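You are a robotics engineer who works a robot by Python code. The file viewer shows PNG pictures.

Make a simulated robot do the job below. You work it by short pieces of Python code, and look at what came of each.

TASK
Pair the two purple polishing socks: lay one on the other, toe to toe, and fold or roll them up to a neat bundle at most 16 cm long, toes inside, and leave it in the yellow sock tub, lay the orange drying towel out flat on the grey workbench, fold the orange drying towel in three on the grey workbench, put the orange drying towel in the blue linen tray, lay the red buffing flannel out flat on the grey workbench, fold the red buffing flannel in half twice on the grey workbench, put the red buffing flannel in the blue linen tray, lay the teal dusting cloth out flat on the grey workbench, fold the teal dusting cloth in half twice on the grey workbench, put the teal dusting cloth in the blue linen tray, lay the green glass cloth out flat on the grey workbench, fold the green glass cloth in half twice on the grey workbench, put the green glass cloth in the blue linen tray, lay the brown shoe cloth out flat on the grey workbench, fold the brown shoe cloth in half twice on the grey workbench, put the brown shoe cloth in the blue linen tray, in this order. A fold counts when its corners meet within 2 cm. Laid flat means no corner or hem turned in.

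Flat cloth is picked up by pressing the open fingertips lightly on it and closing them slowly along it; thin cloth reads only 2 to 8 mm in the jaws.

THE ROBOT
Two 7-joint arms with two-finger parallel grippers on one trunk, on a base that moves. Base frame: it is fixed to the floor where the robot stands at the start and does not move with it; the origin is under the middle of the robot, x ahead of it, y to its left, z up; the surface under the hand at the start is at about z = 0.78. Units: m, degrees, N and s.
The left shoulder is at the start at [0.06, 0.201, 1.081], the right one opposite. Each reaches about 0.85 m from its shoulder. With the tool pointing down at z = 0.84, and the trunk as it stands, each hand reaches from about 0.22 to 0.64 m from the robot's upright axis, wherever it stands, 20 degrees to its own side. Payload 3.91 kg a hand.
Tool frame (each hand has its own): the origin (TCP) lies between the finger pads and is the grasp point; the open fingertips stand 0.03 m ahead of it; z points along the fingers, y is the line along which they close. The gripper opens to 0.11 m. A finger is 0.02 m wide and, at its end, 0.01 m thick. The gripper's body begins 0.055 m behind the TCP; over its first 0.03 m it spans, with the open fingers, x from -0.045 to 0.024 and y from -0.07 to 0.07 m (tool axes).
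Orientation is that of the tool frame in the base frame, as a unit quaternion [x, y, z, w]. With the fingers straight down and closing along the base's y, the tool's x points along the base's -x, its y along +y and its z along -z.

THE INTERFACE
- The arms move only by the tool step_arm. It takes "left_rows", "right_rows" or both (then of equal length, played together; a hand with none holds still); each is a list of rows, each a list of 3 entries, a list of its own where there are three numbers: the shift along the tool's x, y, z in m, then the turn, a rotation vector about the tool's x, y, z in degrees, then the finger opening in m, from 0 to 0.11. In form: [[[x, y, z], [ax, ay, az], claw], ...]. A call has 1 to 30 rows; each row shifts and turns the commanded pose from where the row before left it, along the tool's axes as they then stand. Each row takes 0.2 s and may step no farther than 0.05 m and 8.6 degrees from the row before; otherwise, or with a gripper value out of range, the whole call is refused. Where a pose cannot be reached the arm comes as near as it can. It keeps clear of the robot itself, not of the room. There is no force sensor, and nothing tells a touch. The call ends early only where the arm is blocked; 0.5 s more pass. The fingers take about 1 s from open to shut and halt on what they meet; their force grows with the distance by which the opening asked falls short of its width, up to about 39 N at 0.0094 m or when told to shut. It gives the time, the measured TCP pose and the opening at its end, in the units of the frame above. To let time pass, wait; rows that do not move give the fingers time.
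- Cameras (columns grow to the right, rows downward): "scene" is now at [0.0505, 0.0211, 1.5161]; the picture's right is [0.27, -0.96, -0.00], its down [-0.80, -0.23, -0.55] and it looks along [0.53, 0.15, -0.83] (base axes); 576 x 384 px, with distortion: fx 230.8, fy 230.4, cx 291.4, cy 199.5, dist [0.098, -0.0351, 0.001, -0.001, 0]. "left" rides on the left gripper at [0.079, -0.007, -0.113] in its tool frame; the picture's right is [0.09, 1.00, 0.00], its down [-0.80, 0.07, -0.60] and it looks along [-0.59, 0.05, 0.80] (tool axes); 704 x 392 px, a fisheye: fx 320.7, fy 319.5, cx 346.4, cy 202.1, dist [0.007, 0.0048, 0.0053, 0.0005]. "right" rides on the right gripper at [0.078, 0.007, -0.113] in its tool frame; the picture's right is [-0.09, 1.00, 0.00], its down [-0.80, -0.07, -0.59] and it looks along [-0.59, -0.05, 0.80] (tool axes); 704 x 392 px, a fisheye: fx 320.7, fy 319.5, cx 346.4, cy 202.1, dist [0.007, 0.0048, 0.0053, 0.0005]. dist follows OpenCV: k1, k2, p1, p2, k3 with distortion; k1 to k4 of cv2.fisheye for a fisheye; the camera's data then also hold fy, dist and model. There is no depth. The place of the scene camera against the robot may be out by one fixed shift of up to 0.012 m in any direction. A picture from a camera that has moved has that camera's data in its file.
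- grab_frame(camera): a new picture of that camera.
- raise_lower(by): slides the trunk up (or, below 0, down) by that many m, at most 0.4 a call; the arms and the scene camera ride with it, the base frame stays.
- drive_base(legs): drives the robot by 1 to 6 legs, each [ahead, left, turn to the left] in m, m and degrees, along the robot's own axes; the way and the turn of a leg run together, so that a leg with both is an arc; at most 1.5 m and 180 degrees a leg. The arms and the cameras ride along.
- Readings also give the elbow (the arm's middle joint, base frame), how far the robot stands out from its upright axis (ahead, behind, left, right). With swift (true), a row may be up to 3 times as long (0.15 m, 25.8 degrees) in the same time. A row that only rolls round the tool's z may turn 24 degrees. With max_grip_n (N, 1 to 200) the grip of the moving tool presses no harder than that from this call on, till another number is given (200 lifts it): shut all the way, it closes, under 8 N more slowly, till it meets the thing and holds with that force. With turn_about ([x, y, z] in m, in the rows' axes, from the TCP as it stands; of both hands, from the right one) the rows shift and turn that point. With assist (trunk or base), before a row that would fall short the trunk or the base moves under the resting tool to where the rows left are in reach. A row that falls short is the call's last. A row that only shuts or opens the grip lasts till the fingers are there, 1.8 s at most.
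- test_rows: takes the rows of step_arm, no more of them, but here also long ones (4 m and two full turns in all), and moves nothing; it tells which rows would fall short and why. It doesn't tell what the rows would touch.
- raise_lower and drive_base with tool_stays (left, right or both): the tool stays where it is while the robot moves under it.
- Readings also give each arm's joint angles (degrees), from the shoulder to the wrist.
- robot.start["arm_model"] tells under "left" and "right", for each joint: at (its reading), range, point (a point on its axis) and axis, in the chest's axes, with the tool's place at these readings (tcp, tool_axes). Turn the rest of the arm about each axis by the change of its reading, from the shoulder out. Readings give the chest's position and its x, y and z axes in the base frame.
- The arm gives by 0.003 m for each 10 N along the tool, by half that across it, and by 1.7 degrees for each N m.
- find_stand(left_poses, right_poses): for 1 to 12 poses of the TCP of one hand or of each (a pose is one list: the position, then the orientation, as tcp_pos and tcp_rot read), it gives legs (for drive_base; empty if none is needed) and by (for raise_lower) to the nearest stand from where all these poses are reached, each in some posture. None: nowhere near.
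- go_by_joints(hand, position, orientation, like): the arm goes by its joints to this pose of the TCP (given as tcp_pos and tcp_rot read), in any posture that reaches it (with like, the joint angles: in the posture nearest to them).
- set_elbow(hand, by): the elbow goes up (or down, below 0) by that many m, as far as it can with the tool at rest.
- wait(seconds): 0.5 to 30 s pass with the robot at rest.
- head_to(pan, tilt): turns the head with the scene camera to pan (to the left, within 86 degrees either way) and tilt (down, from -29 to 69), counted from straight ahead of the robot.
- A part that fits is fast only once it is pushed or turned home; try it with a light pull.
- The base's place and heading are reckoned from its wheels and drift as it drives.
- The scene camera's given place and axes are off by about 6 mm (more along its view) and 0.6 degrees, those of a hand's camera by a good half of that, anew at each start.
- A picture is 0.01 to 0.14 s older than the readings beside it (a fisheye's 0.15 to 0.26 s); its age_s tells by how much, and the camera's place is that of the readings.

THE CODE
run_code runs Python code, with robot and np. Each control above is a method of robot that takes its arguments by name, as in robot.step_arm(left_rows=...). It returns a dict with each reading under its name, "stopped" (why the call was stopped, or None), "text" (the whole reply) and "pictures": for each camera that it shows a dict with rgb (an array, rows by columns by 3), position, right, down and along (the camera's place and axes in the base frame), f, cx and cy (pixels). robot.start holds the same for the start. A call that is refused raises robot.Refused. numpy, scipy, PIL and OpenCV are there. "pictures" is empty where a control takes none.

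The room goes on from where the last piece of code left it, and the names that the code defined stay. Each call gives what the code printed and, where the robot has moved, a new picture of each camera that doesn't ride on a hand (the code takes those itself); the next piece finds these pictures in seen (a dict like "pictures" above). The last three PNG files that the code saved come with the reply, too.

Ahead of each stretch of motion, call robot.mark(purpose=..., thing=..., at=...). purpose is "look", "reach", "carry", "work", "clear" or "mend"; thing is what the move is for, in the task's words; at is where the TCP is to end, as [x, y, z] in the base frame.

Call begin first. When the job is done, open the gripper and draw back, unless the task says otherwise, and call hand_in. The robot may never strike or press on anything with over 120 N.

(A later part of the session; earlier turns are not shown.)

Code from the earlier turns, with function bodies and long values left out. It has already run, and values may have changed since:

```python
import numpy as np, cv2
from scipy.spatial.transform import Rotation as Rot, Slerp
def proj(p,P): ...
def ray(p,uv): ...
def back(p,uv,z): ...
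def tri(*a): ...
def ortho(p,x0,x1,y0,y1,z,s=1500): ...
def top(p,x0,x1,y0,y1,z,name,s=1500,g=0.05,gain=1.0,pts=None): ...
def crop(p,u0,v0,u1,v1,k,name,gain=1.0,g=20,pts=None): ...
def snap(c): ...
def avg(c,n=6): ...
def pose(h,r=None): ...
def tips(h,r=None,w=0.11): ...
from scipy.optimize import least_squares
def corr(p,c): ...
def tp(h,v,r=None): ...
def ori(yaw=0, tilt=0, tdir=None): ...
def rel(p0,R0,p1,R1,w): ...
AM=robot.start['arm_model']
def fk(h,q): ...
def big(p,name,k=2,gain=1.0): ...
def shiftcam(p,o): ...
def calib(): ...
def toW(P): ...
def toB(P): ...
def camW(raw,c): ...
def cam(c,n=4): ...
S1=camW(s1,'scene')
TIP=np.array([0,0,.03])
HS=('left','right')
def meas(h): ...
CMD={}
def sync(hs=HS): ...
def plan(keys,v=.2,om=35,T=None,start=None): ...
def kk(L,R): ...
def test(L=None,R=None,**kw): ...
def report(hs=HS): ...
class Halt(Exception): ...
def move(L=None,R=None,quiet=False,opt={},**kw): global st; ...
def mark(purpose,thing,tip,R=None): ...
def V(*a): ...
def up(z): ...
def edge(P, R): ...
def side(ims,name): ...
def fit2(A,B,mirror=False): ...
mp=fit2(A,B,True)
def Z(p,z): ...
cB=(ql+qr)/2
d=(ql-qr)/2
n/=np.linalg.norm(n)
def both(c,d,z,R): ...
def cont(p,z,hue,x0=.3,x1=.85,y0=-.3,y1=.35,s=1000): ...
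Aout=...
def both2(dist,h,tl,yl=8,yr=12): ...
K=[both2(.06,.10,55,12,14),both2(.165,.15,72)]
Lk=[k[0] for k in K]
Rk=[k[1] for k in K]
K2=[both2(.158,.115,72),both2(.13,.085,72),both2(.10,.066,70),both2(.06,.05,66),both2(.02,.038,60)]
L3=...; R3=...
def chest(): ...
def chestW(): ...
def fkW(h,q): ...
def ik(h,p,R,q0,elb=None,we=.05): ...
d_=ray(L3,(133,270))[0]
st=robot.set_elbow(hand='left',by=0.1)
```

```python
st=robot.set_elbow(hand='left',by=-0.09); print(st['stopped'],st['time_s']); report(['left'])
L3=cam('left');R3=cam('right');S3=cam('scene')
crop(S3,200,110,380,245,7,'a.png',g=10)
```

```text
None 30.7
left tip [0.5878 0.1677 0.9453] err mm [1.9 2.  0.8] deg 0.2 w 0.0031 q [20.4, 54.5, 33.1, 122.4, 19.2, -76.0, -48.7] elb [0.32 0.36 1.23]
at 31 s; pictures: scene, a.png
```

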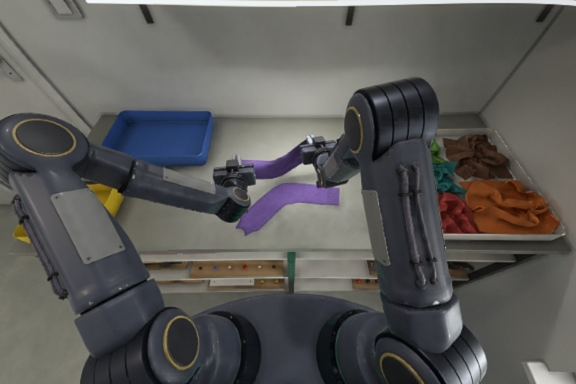

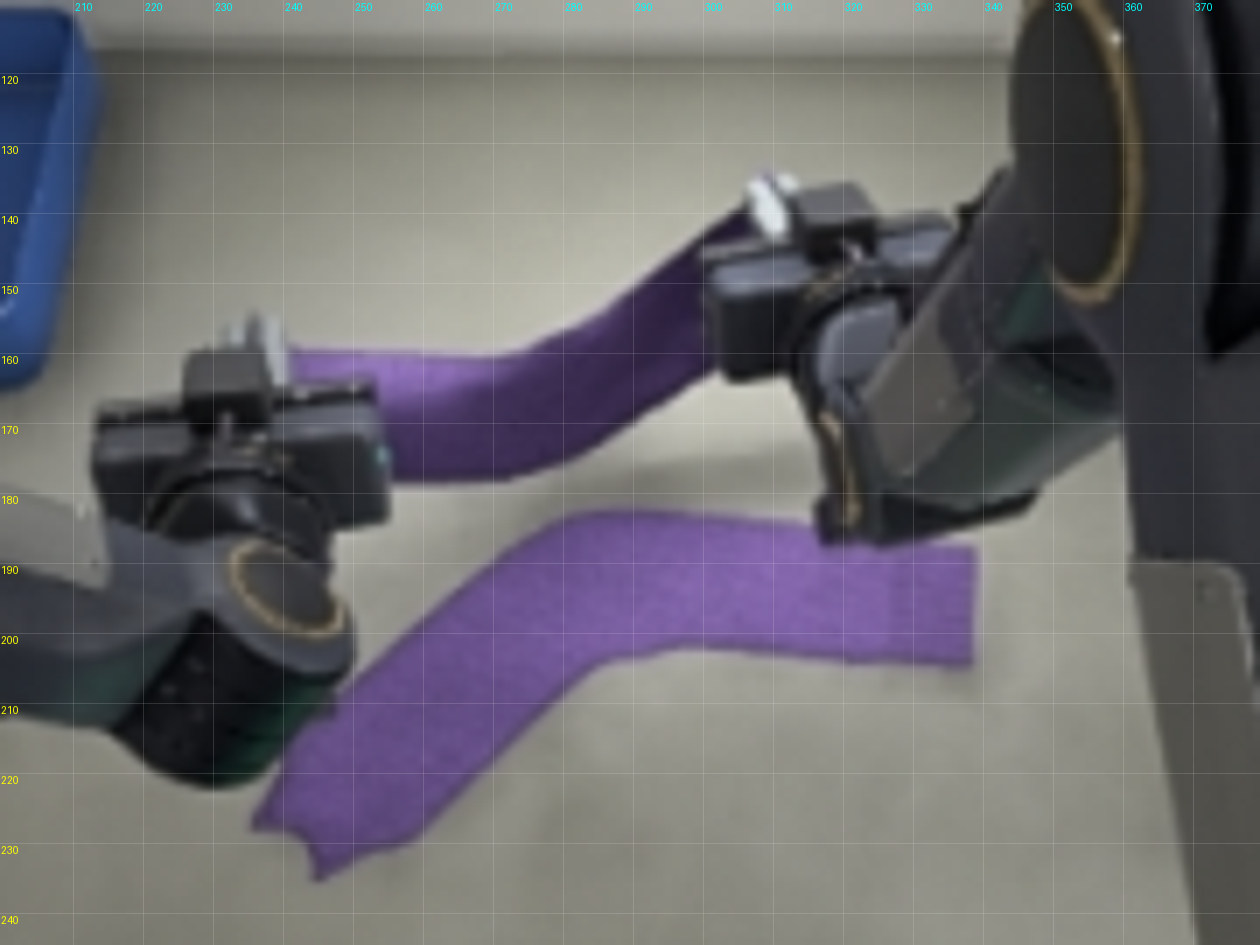

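```python
def sh(k,dv): return tuple((a[0]+dv,a[1]) for a in k)
K2=[sh(both2(.162,.118,72),V(0,-.012,0)),sh(both2(.14,.085,72),V(0,-.01,0)),sh(both2(.105,.062,69),V(0,-.005,0)),both2(.055,.046,65)]
Lk=[k[0] for k in K2];Rk=[k[1] for k in K2]
if test(Lk,Rk):
    mark('carry','purple polishing sock',Lk[-1][0],Lk[-1][1])
    move(Lk,Rk,v=.07)
    L3=cam('left');R3=cam('right');S3=cam('scene')
    crop(S3,200,110,380,245,7,'a.png',g=0);big(L3,'b.png',gain=1.3);big(R3,'c.png',gain=1.4)
```

```text
test 6 every row is in reach
t 34.5 rows 13
left tip [0.484  0.1269 0.8416] err mm [-0.7  1.3  1.5] deg 0.3 w 0.0031 q [17.0, 74.9, 27.5, 130.6, 15.3, -97.4, -42.4] elb [0.37 0.32 1.13]
right tip [ 0.5771 -0.1138  0.8375] err mm [-2.3  0.8 -2.5] deg 0.3 w 0.0026 q [-22.8, 66.6, -26.8, 117.2, -3.6, -62.7, 5.2] elb [ 0.35 -0.13  1.25]
at 35 s; pictures: scene, a.png, b.png, c.png
```

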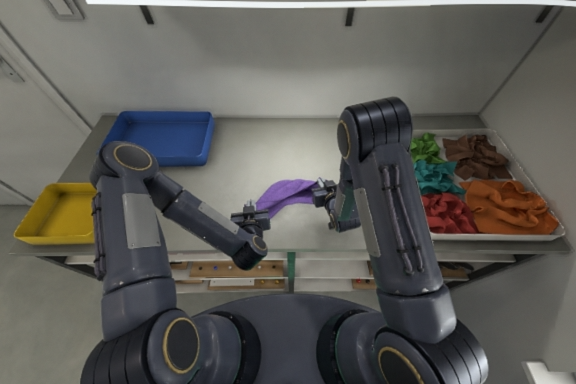

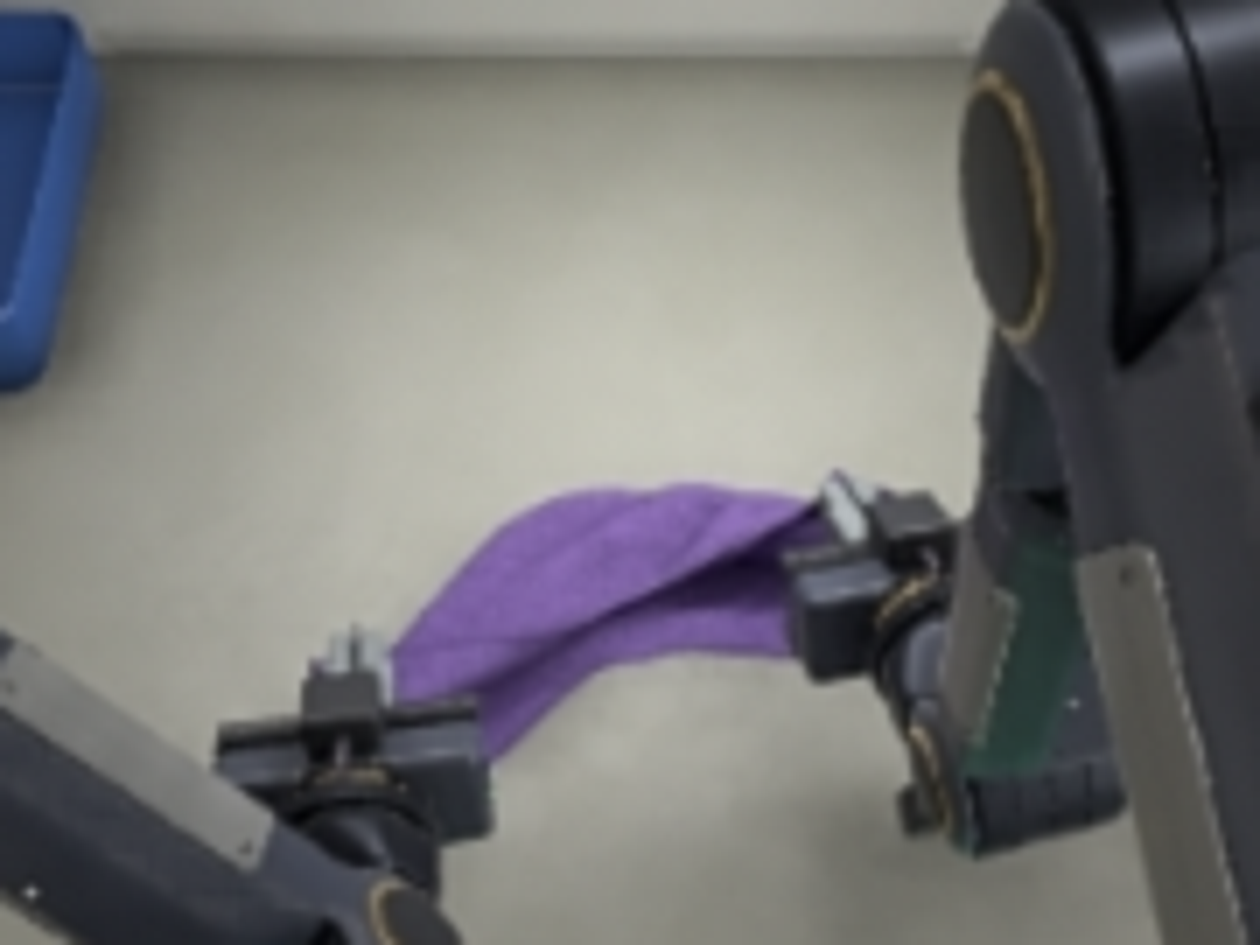

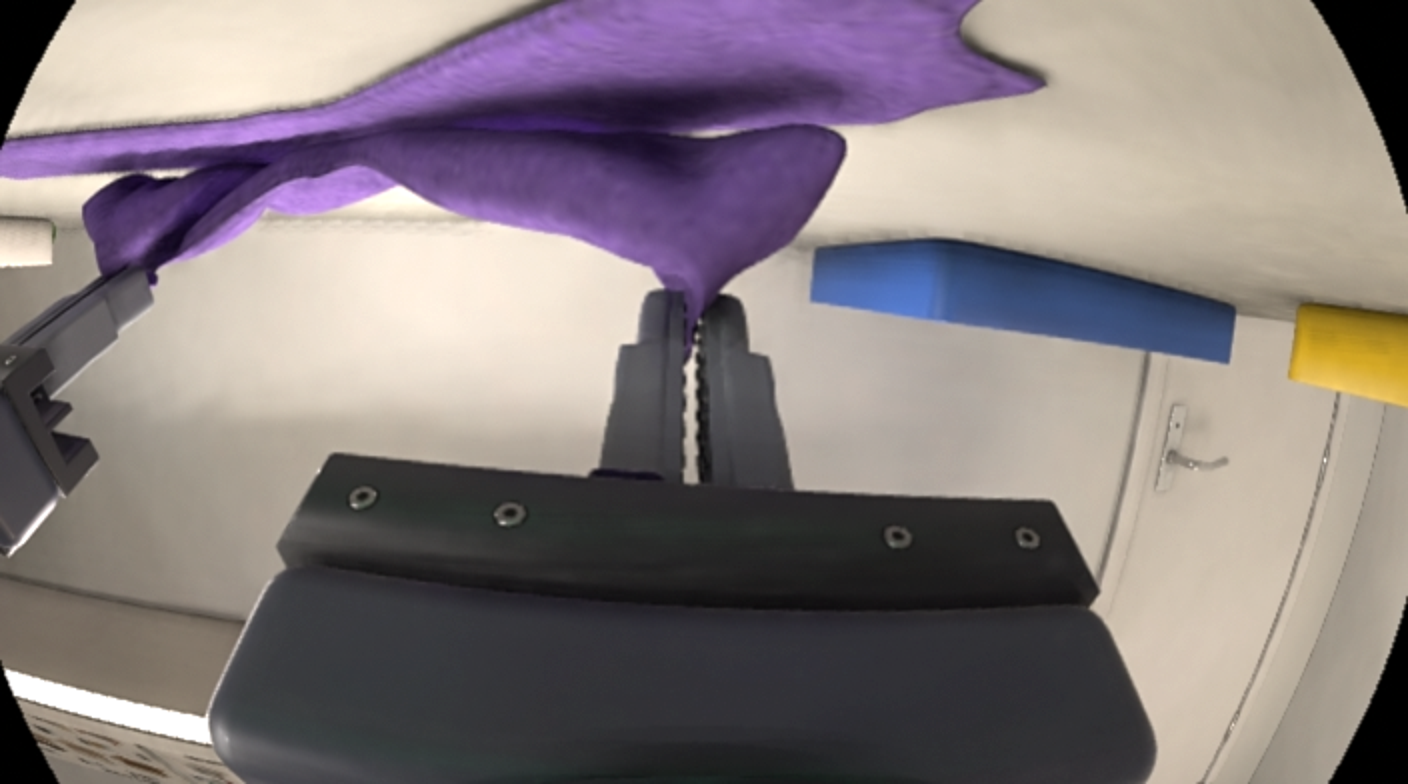

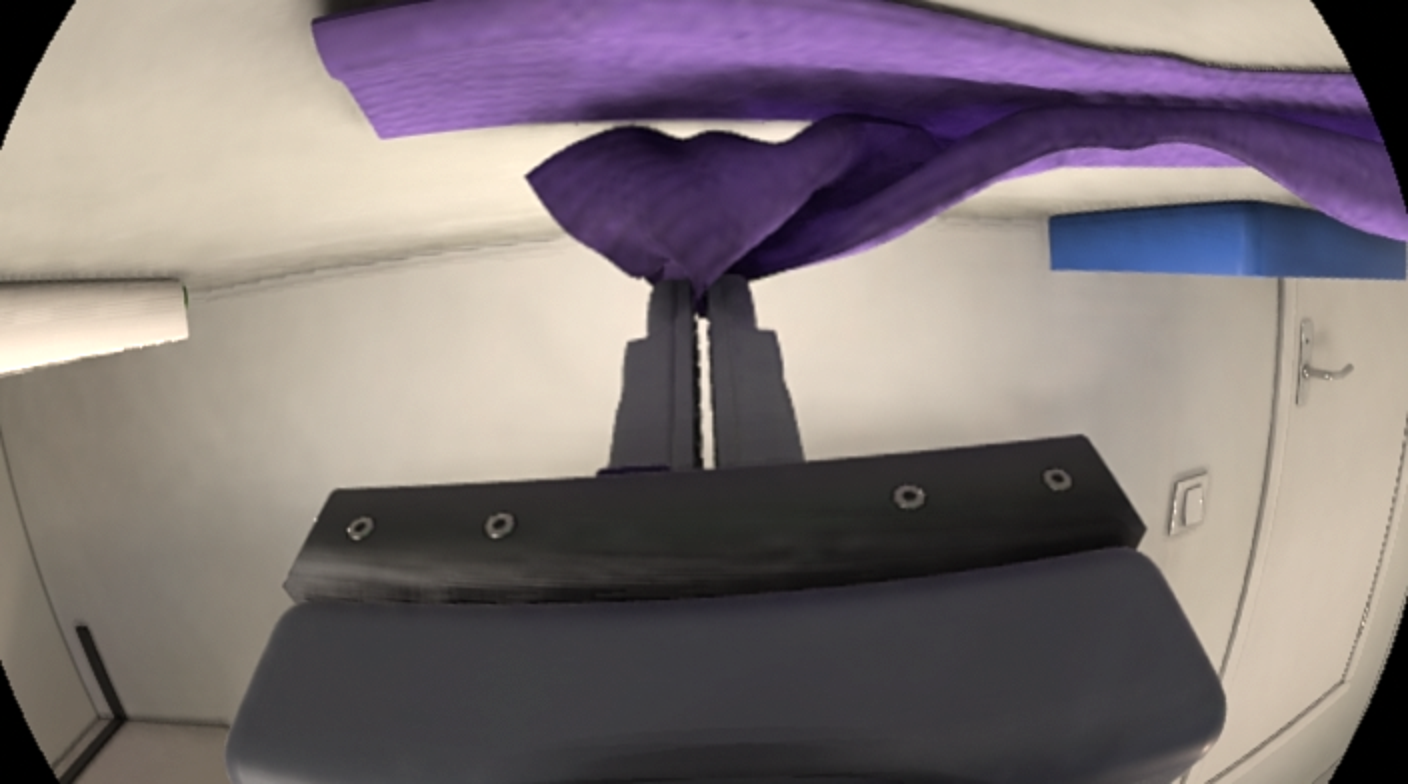

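```python
K2=[both2(.046,.033,64),both2(.025,.027,62),both2(.003,.026,61)]
Lk=[k[0] for k in K2];Rk=[k[1] for k in K2]
if test(Lk,Rk):
    mark('carry','purple polishing sock',Lk[-1][0],Lk[-1][1])
    move(Lk,Rk,v=.05)
    L3=cam('left');R3=cam('right');S3=cam('scene')
    crop(S3,200,130,380,245,7,'a.png',g=0);big(L3,'b.png',gain=1.3);big(R3,'c.png',gain=1.4)
```

```text
test 5 every row is in reach
t 36.7 rows 8
left tip [0.4356 0.1072 0.8214] err mm [-1.4  0.6  1.7] deg 0.3 w 0.0031 q [14.0, 81.8, 27.9, 134.4, 18.4, -105.8, -39.5] elb [0.39 0.29 1.1 ]
right tip [ 0.5311 -0.133   0.8186] err mm [-0.5  0.6 -1.1] deg 0.4 w 0.0026 q [-21.3, 67.3, -28.0, 124.5, -5.8, -67.7, 6.0] elb [ 0.35 -0.14  1.24]
at 37 s; pictures: scene, a.png, b.png, c.png
```

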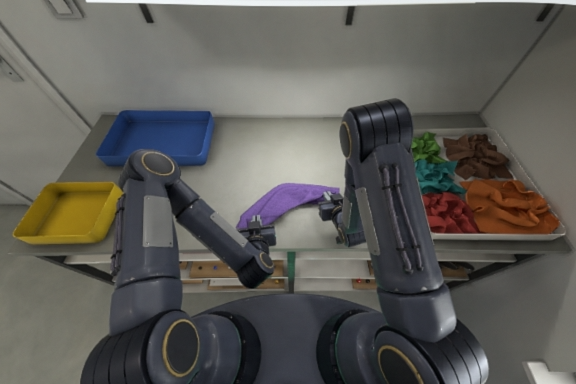

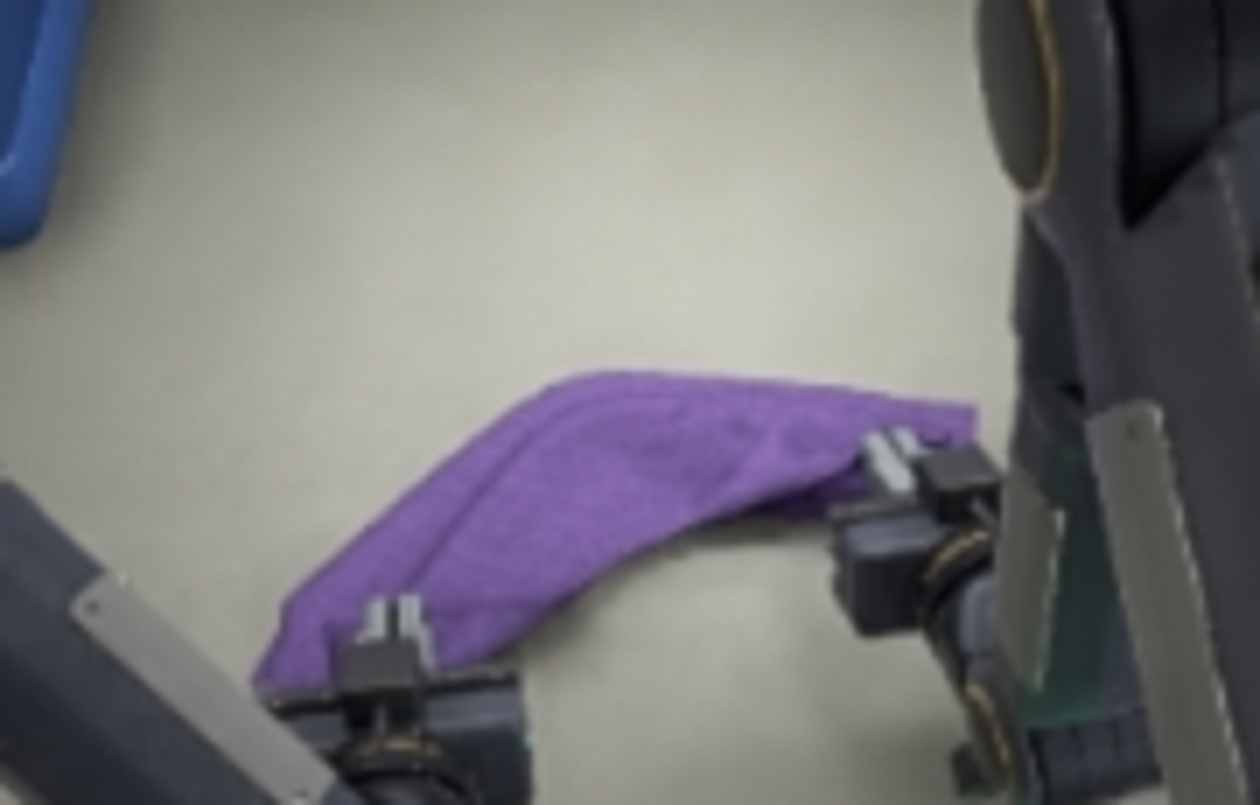

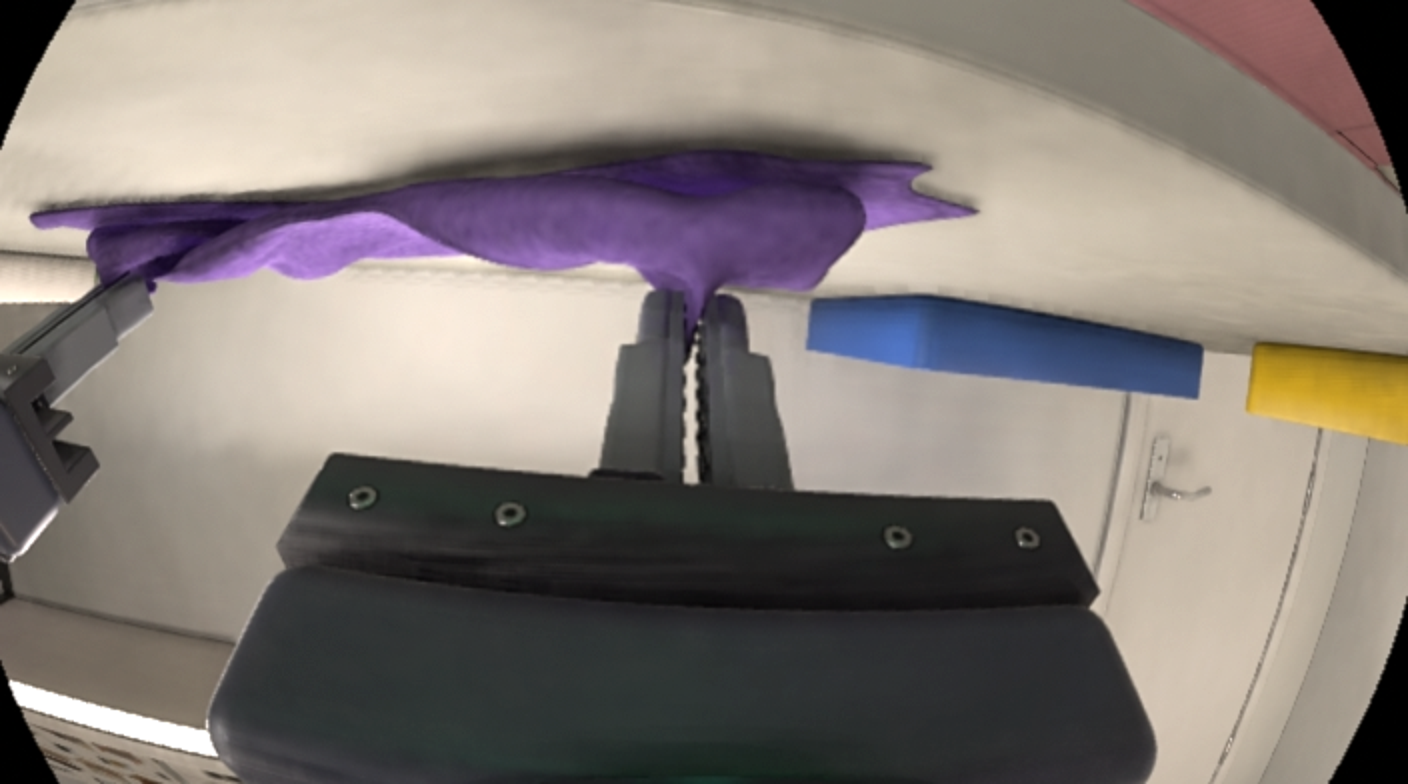

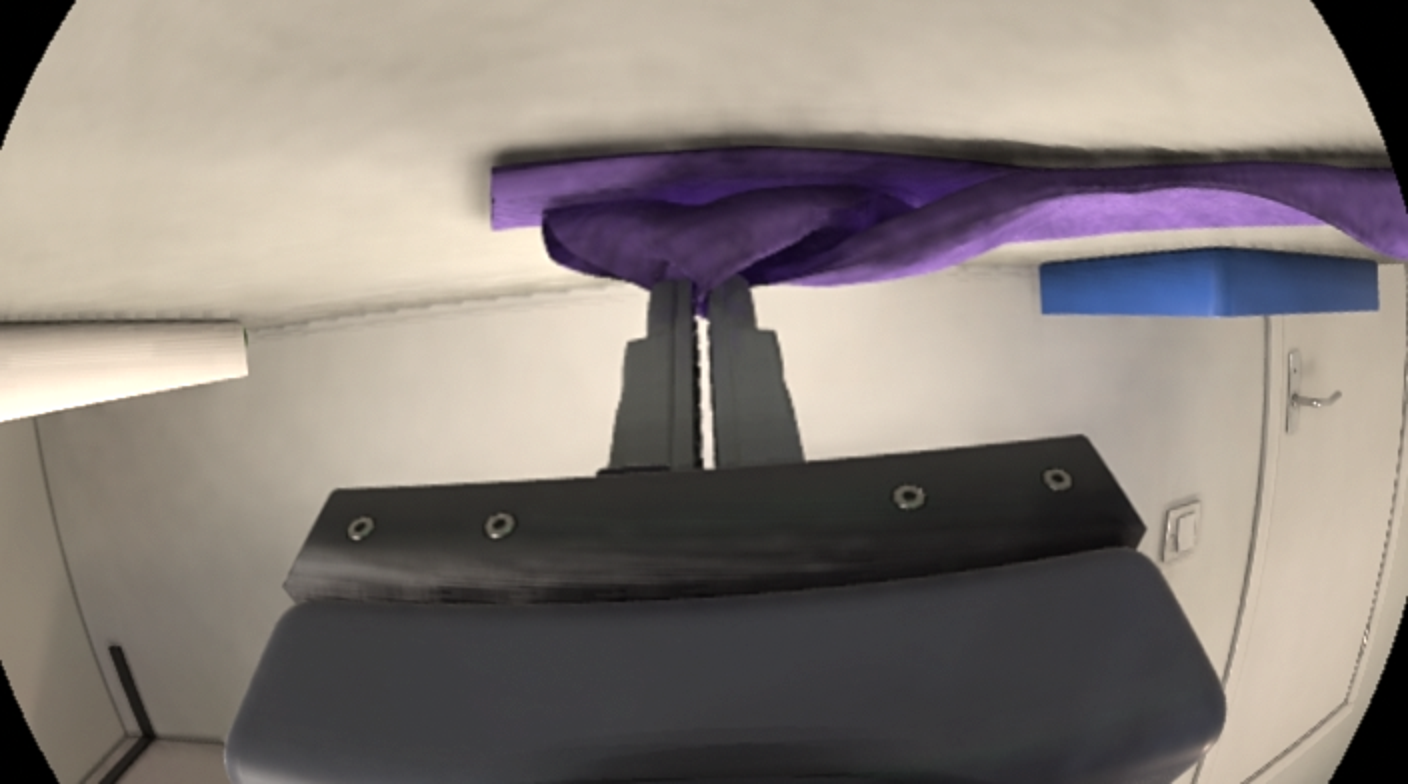

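```python
cl,cr=CMD['left'],CMD['right']
Lk=[(cl[0]+V(0,.004,0),None,.03),(cl[0]+V(-.012,.01,.035),None,.04),(V(.43,.20,.95),ori(0,0),.06)]
Rk=[(cr[0]+V(0,-.004,0),None,.03),(cr[0]+V(-.012,-.01,.035),None,.04),(V(.52,-.22,.95),ori(0,0),.06)]
if test(Lk,Rk):
    mark('clear','purple polishing sock',Lk[-1][0])
    move(Lk,Rk,v=.15,T=[.7,.3,0])
    L3=cam('left');R3=cam('right');S3=cam('scene')
    top(S3,.35,.7,-.25,.25,.787,'a.png',s=2600,pts=list(mp(Aout)));big(L3,'b.png',gain=1.2);big(R3,'c.png',gain=1.3)
```

```text
test 14 every row is in reach
t 45.8 rows 17
left tip [0.4303 0.2007 0.9518] err mm [0.3 0.7 1.8] deg 0.4 w 0.0601 q [42.1, 41.5, 66.7, 108.7, 120.9, -75.0, -131.2] elb [0.23 0.43 1.27]
right tip [ 0.5192 -0.2182  0.9501] err mm [-0.8  1.8  0.1] deg 0.3 w 0.06 q [-14.4, 35.9, -17.5, 88.6, -11.9, 57.1, 6.5] elb [ 0.26 -0.25  1.36]
at 46 s; pictures: scene, a.png, b.png, c.png
```

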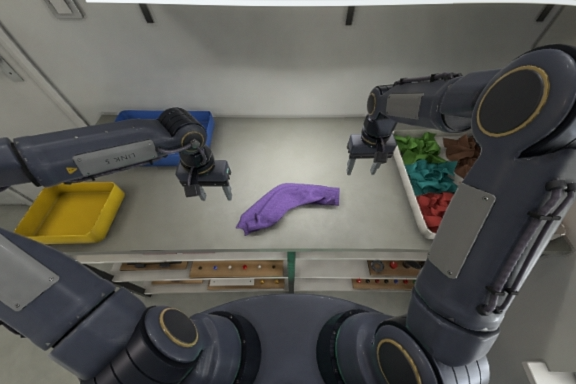

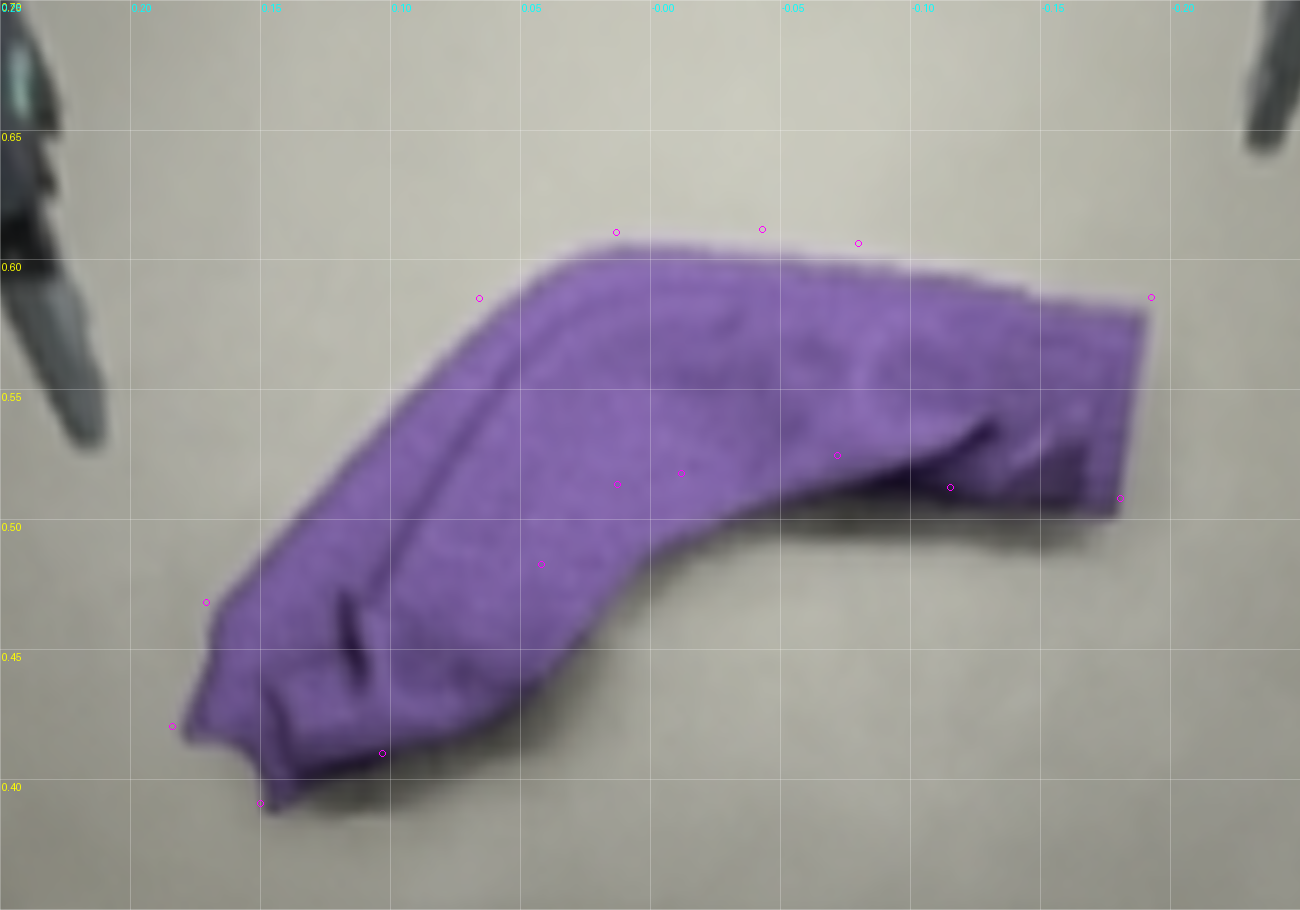

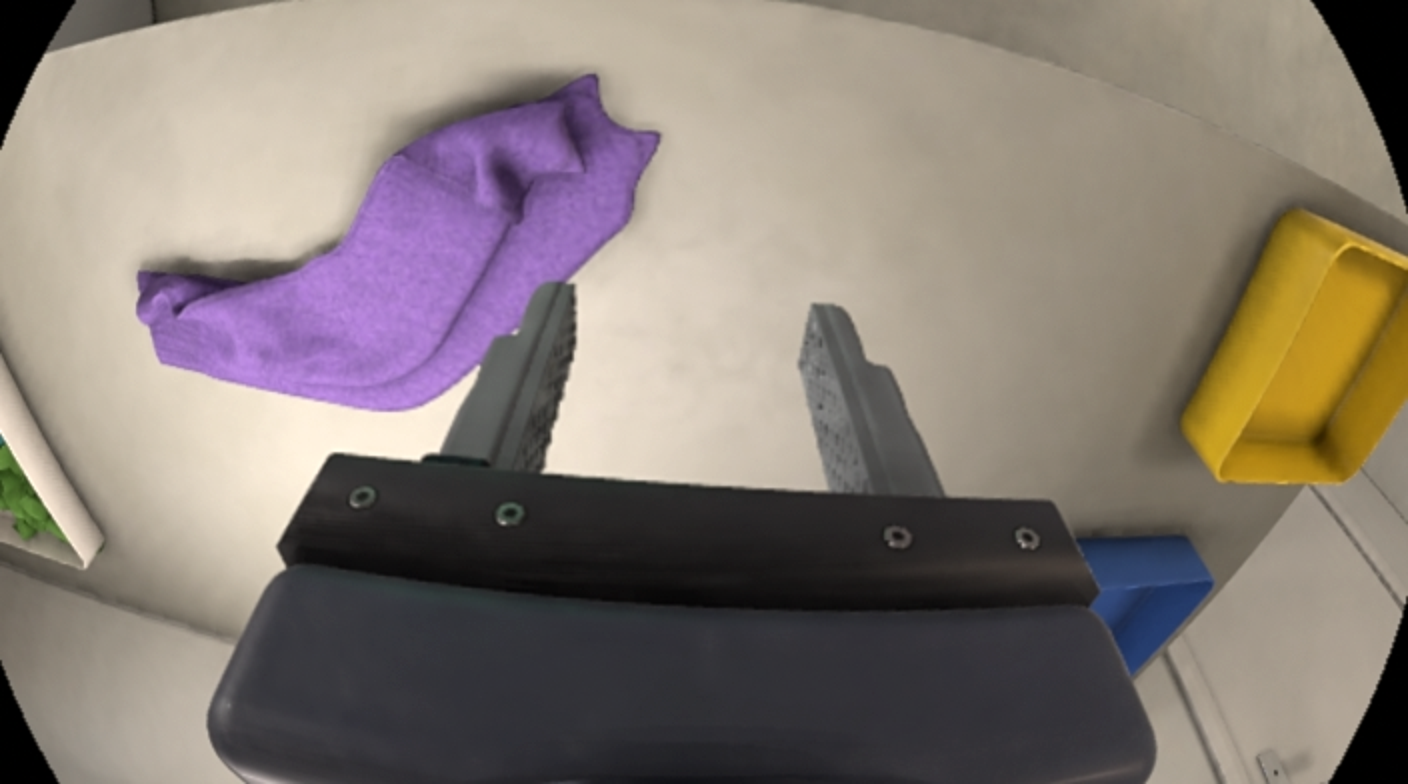

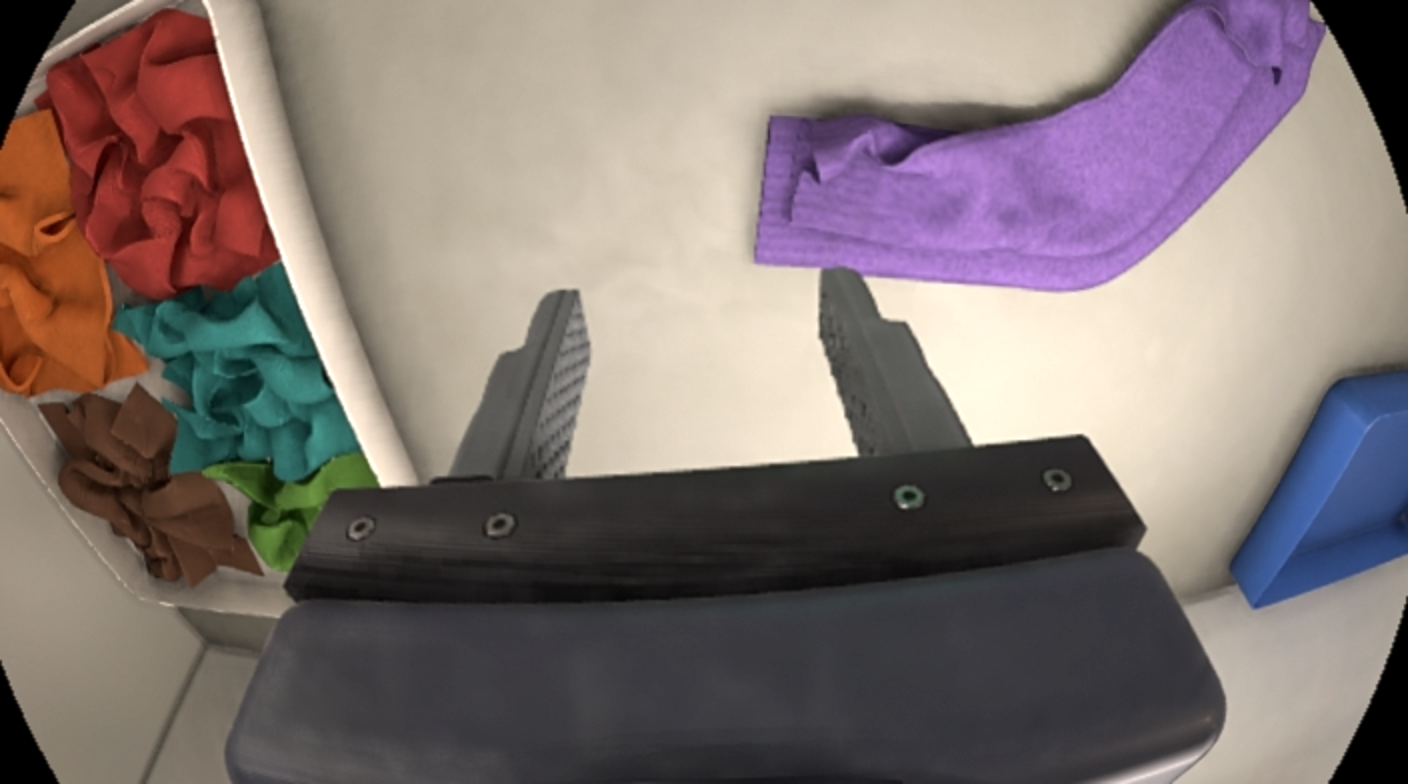

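```python
L3=cam('left',8);R3=cam('right',8)
crop(L3,170,20,350,150,7,'a.png',g=10,gain=1.3);crop(R3,365,40,520,150,8,'b.png',g=10,gain=1.4)
side([top(L3,.36,.56,0,.2,.79,None,s=3500,g=.02,gain=1.3),top(R3,.46,.66,-.22,-.02,.79,None,s=3500,g=.02,gain=1.3)],'c.png')
```

```text
at 46 s; pictures: a.png, b.png, c.png
```

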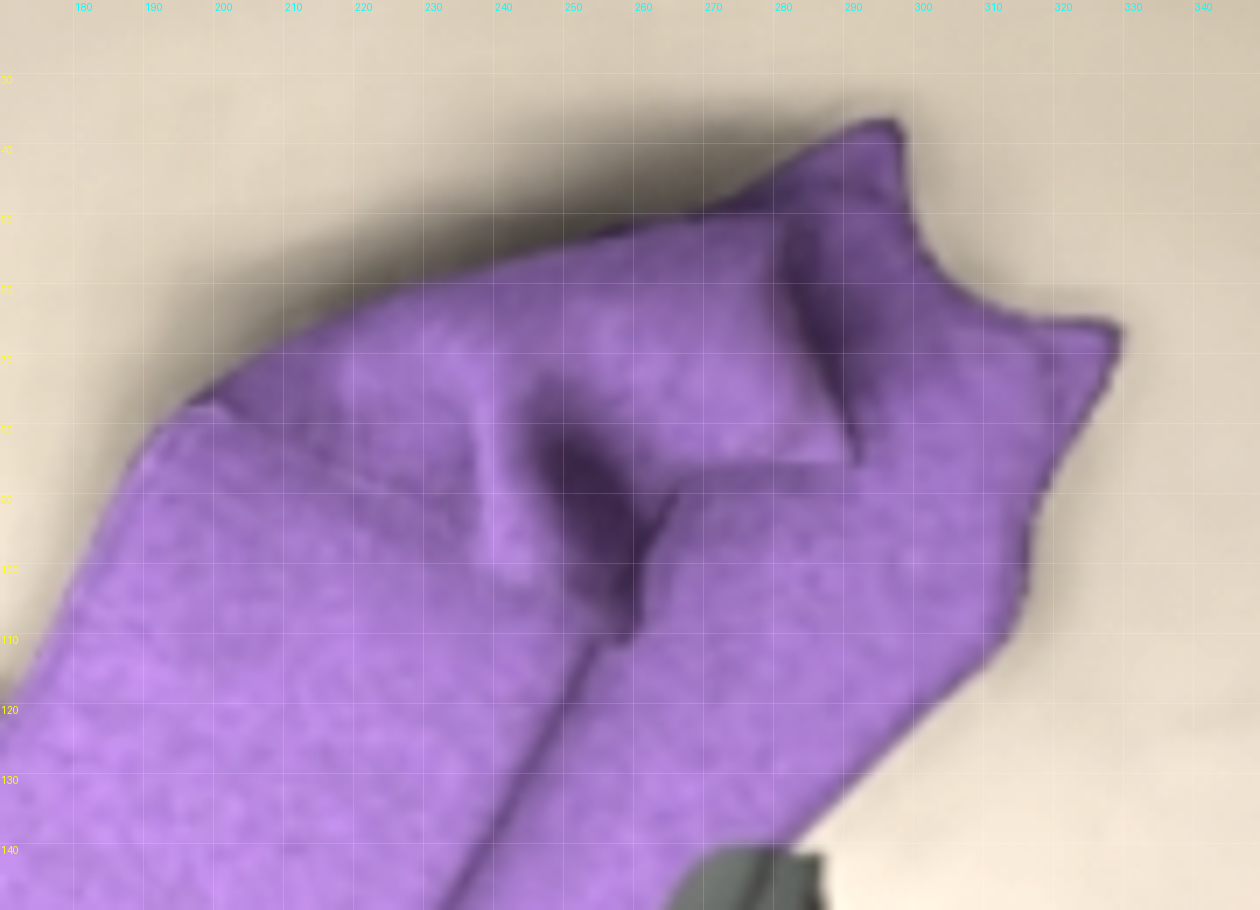

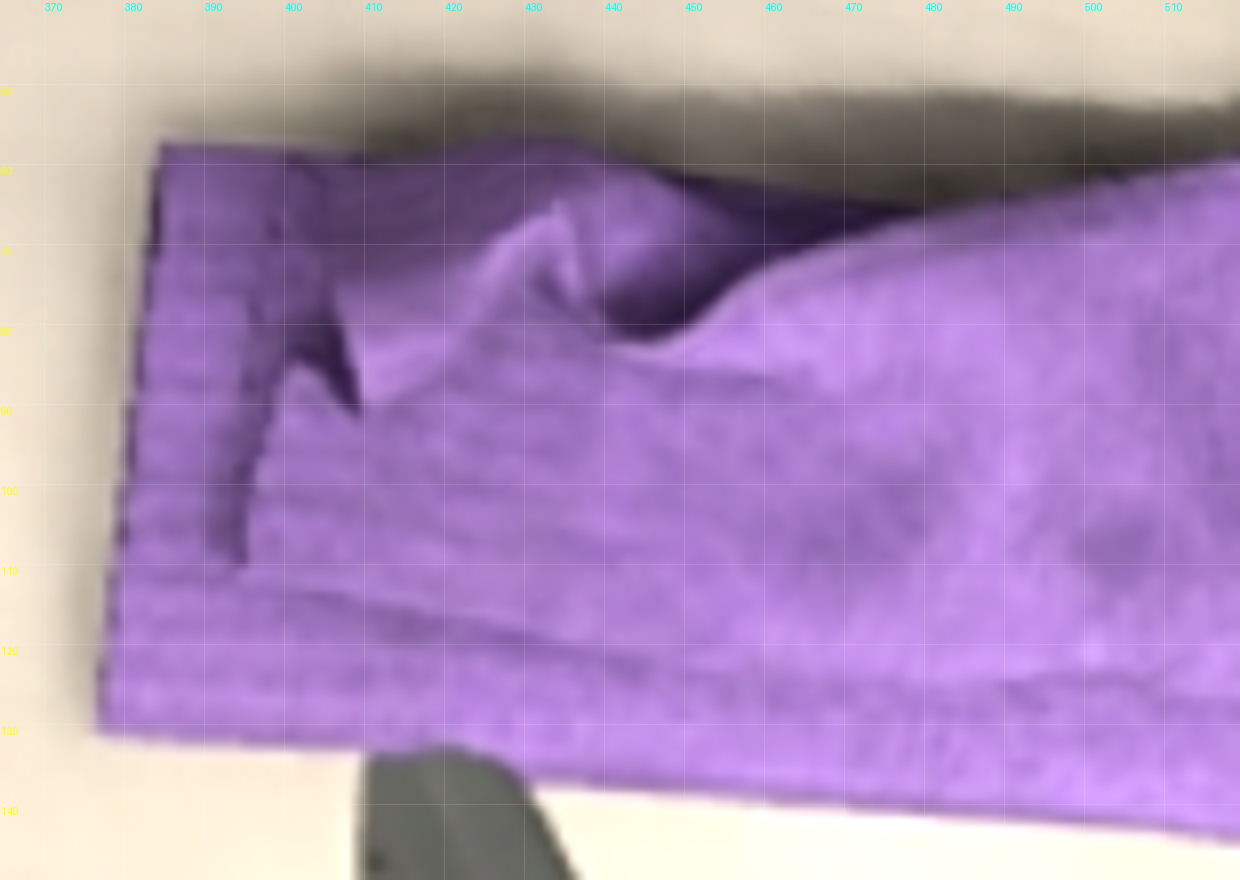

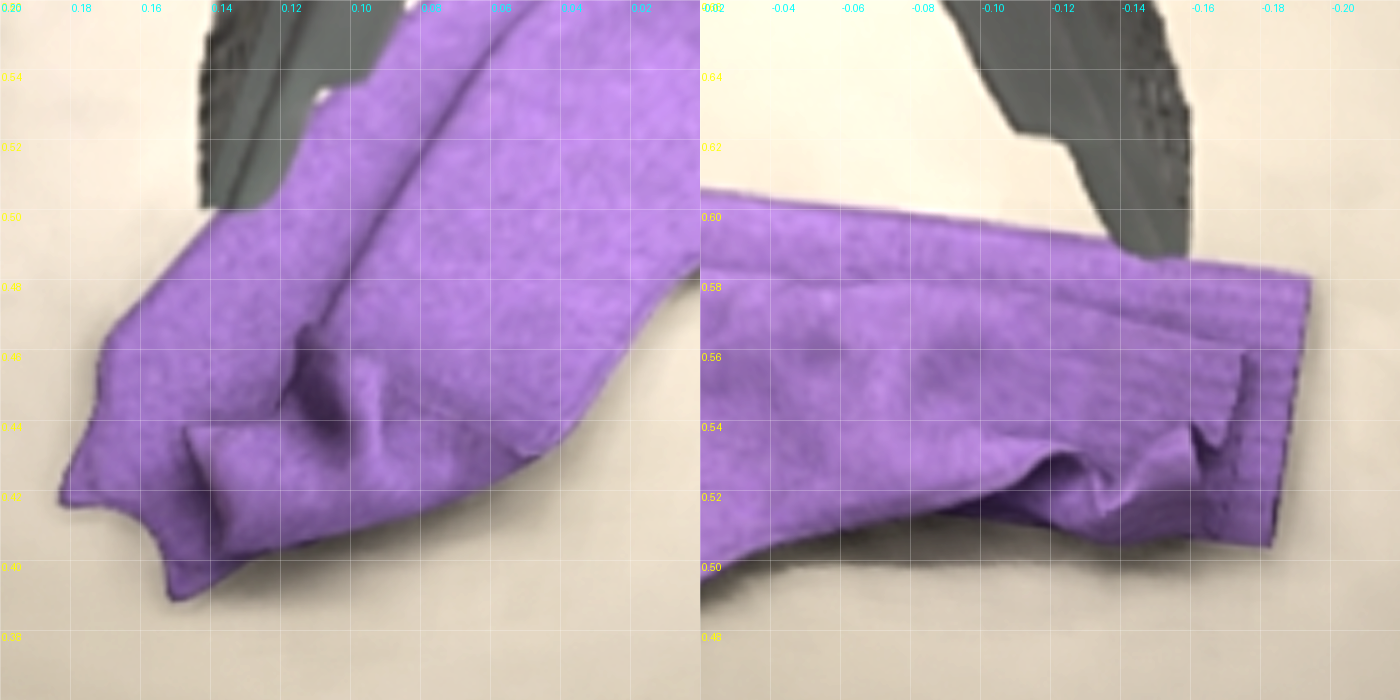

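```python
print(tri((L3,(291.5,86)),(R3,(639,35))), tri((L3,(260,111)),(R3,(610,18))))
Rl0=ori(20,-35); Rr0=ori(0,0)
gl=edge([.436,.122,.793],Rl0); gr=V(.548,-.146,.788)
Lk=[(gl+V(.012,.004,.035),Rl0,.042)];Rk=[(gr+up(.035),Rr0,.036)]
Rl1=ori(20,48)
ok=test(Lk+[(gl,),(V(.42,.14,.84),ori(20,5)),(edge([.405,.16,.80],Rl1),Rl1)],Rk+[(gr,)])
```

```text
(array([0.4512, 0.1452, 0.7717]), [0.0076, 0.0076]) (array([0.46  , 0.1049, 0.7666]), [0.0151, 0.0151])
test 22 every row is in reach
at 46 s; pictures: scene
```

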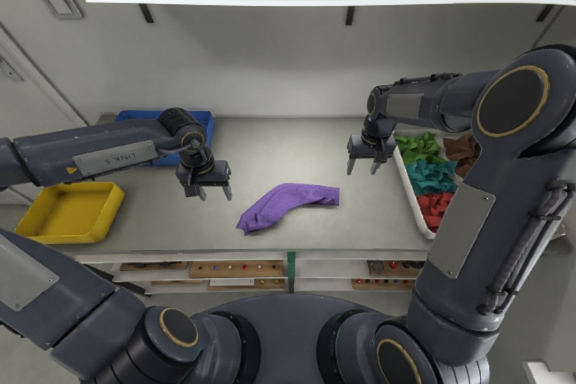

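```python
mark('mend','purple polishing sock',gl,Rl0)
move(Lk,Rk)
L4=cam('left');R4=cam('right');S4=cam('scene')
big(L4,'a.png',gain=1.2);big(R4,'b.png',gain=1.3)
```

```text
t 47.6 rows 7
left tip [0.4406 0.1246 0.8351] err mm [0.3 1.4 1.4] deg 0.3 w 0.0421 q [26.6, 72.1, 50.9, 77.8, 133.9, -89.1, -121.9] elb [0.35 0.37 1.13]
right tip [ 0.5472 -0.1455  0.8217] err mm [-0.8  0.5 -1.3] deg 0.2 w 0.0359 q [-15.1, 56.0, -15.5, 83.3, -10.2, 44.3, 13.3] elb [ 0.33 -0.2   1.29]
at 48 s; pictures: scene, a.png, b.png
```

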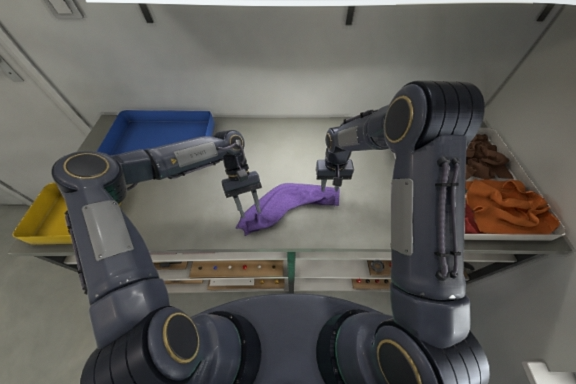

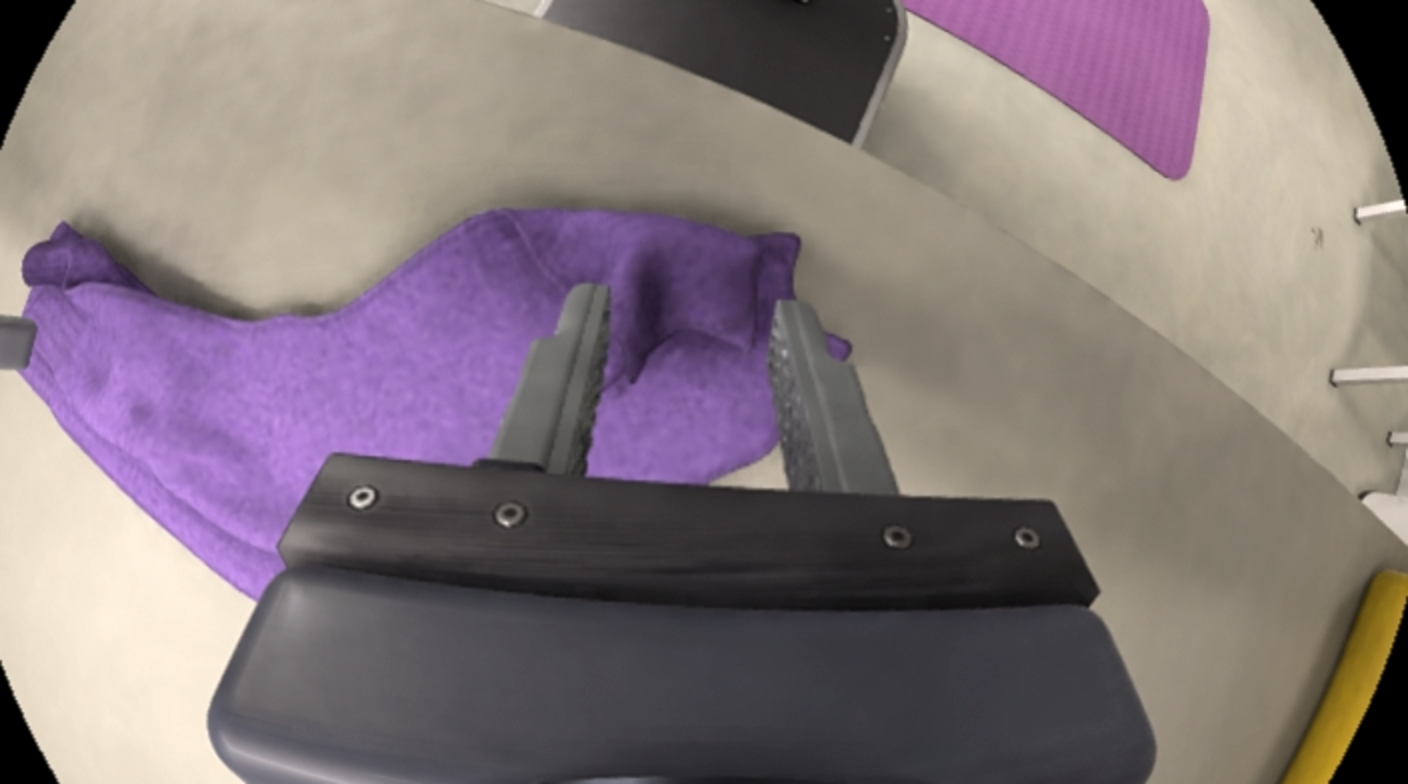

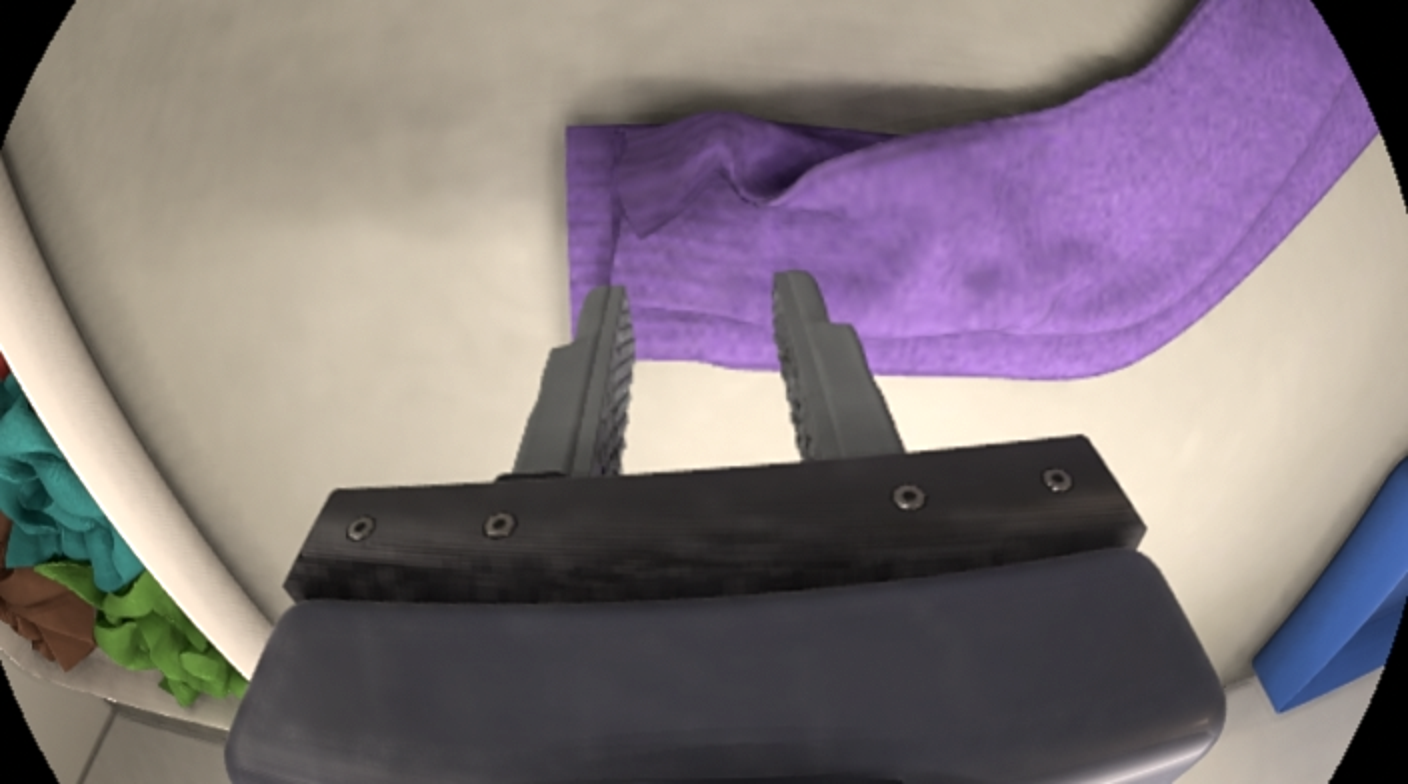

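```python
print('horn',tri((L3,(291.5,86)),(L4,(376,175))))
print('horn2',tri((L3,(260,111)),(L4,(316,191))))
print('hump',tri((L3,(241,78)),(L4,(316,128))))
print('cuff flap',tri((R3,(409,91.5)),(R4,(319,118))))
print('cuff rim',tri((R3,(434,65)),(R4,(363,84))),tri((R3,(447,82)),(R4,(384,102))))
print('Bcuff',tri((R3,(384.5,57.5)),(R4,(283.5,63))))
side([crop(L4,220,80,440,220,4,None,g=10,gain=1.4),crop(R4,260,40,480,200,4,None,g=10,gain=1.4)],'a.png')
```

```text
horn (array([0.4358, 0.1467, 0.7956]), [0.0011, 0.0011])
horn2 (array([0.4614, 0.1159, 0.8015]), [0.0013, 0.0013])
hump (array([0.4258, 0.0999, 0.8081]), [0.001, 0.001])
cuff flap (array([ 0.5355, -0.1626,  0.801 ]), [0.0004, 0.0004])
cuff rim (array([ 0.5136, -0.1376,  0.8022]), [0.0036, 0.0036]) (array([ 0.5261, -0.1269,  0.8075]), [0.0005, 0.0005])
Bcuff (array([ 0.5058, -0.182 ,  0.7779]), [0.0002, 0.0002])
at 48 s; pictures: a.png
```

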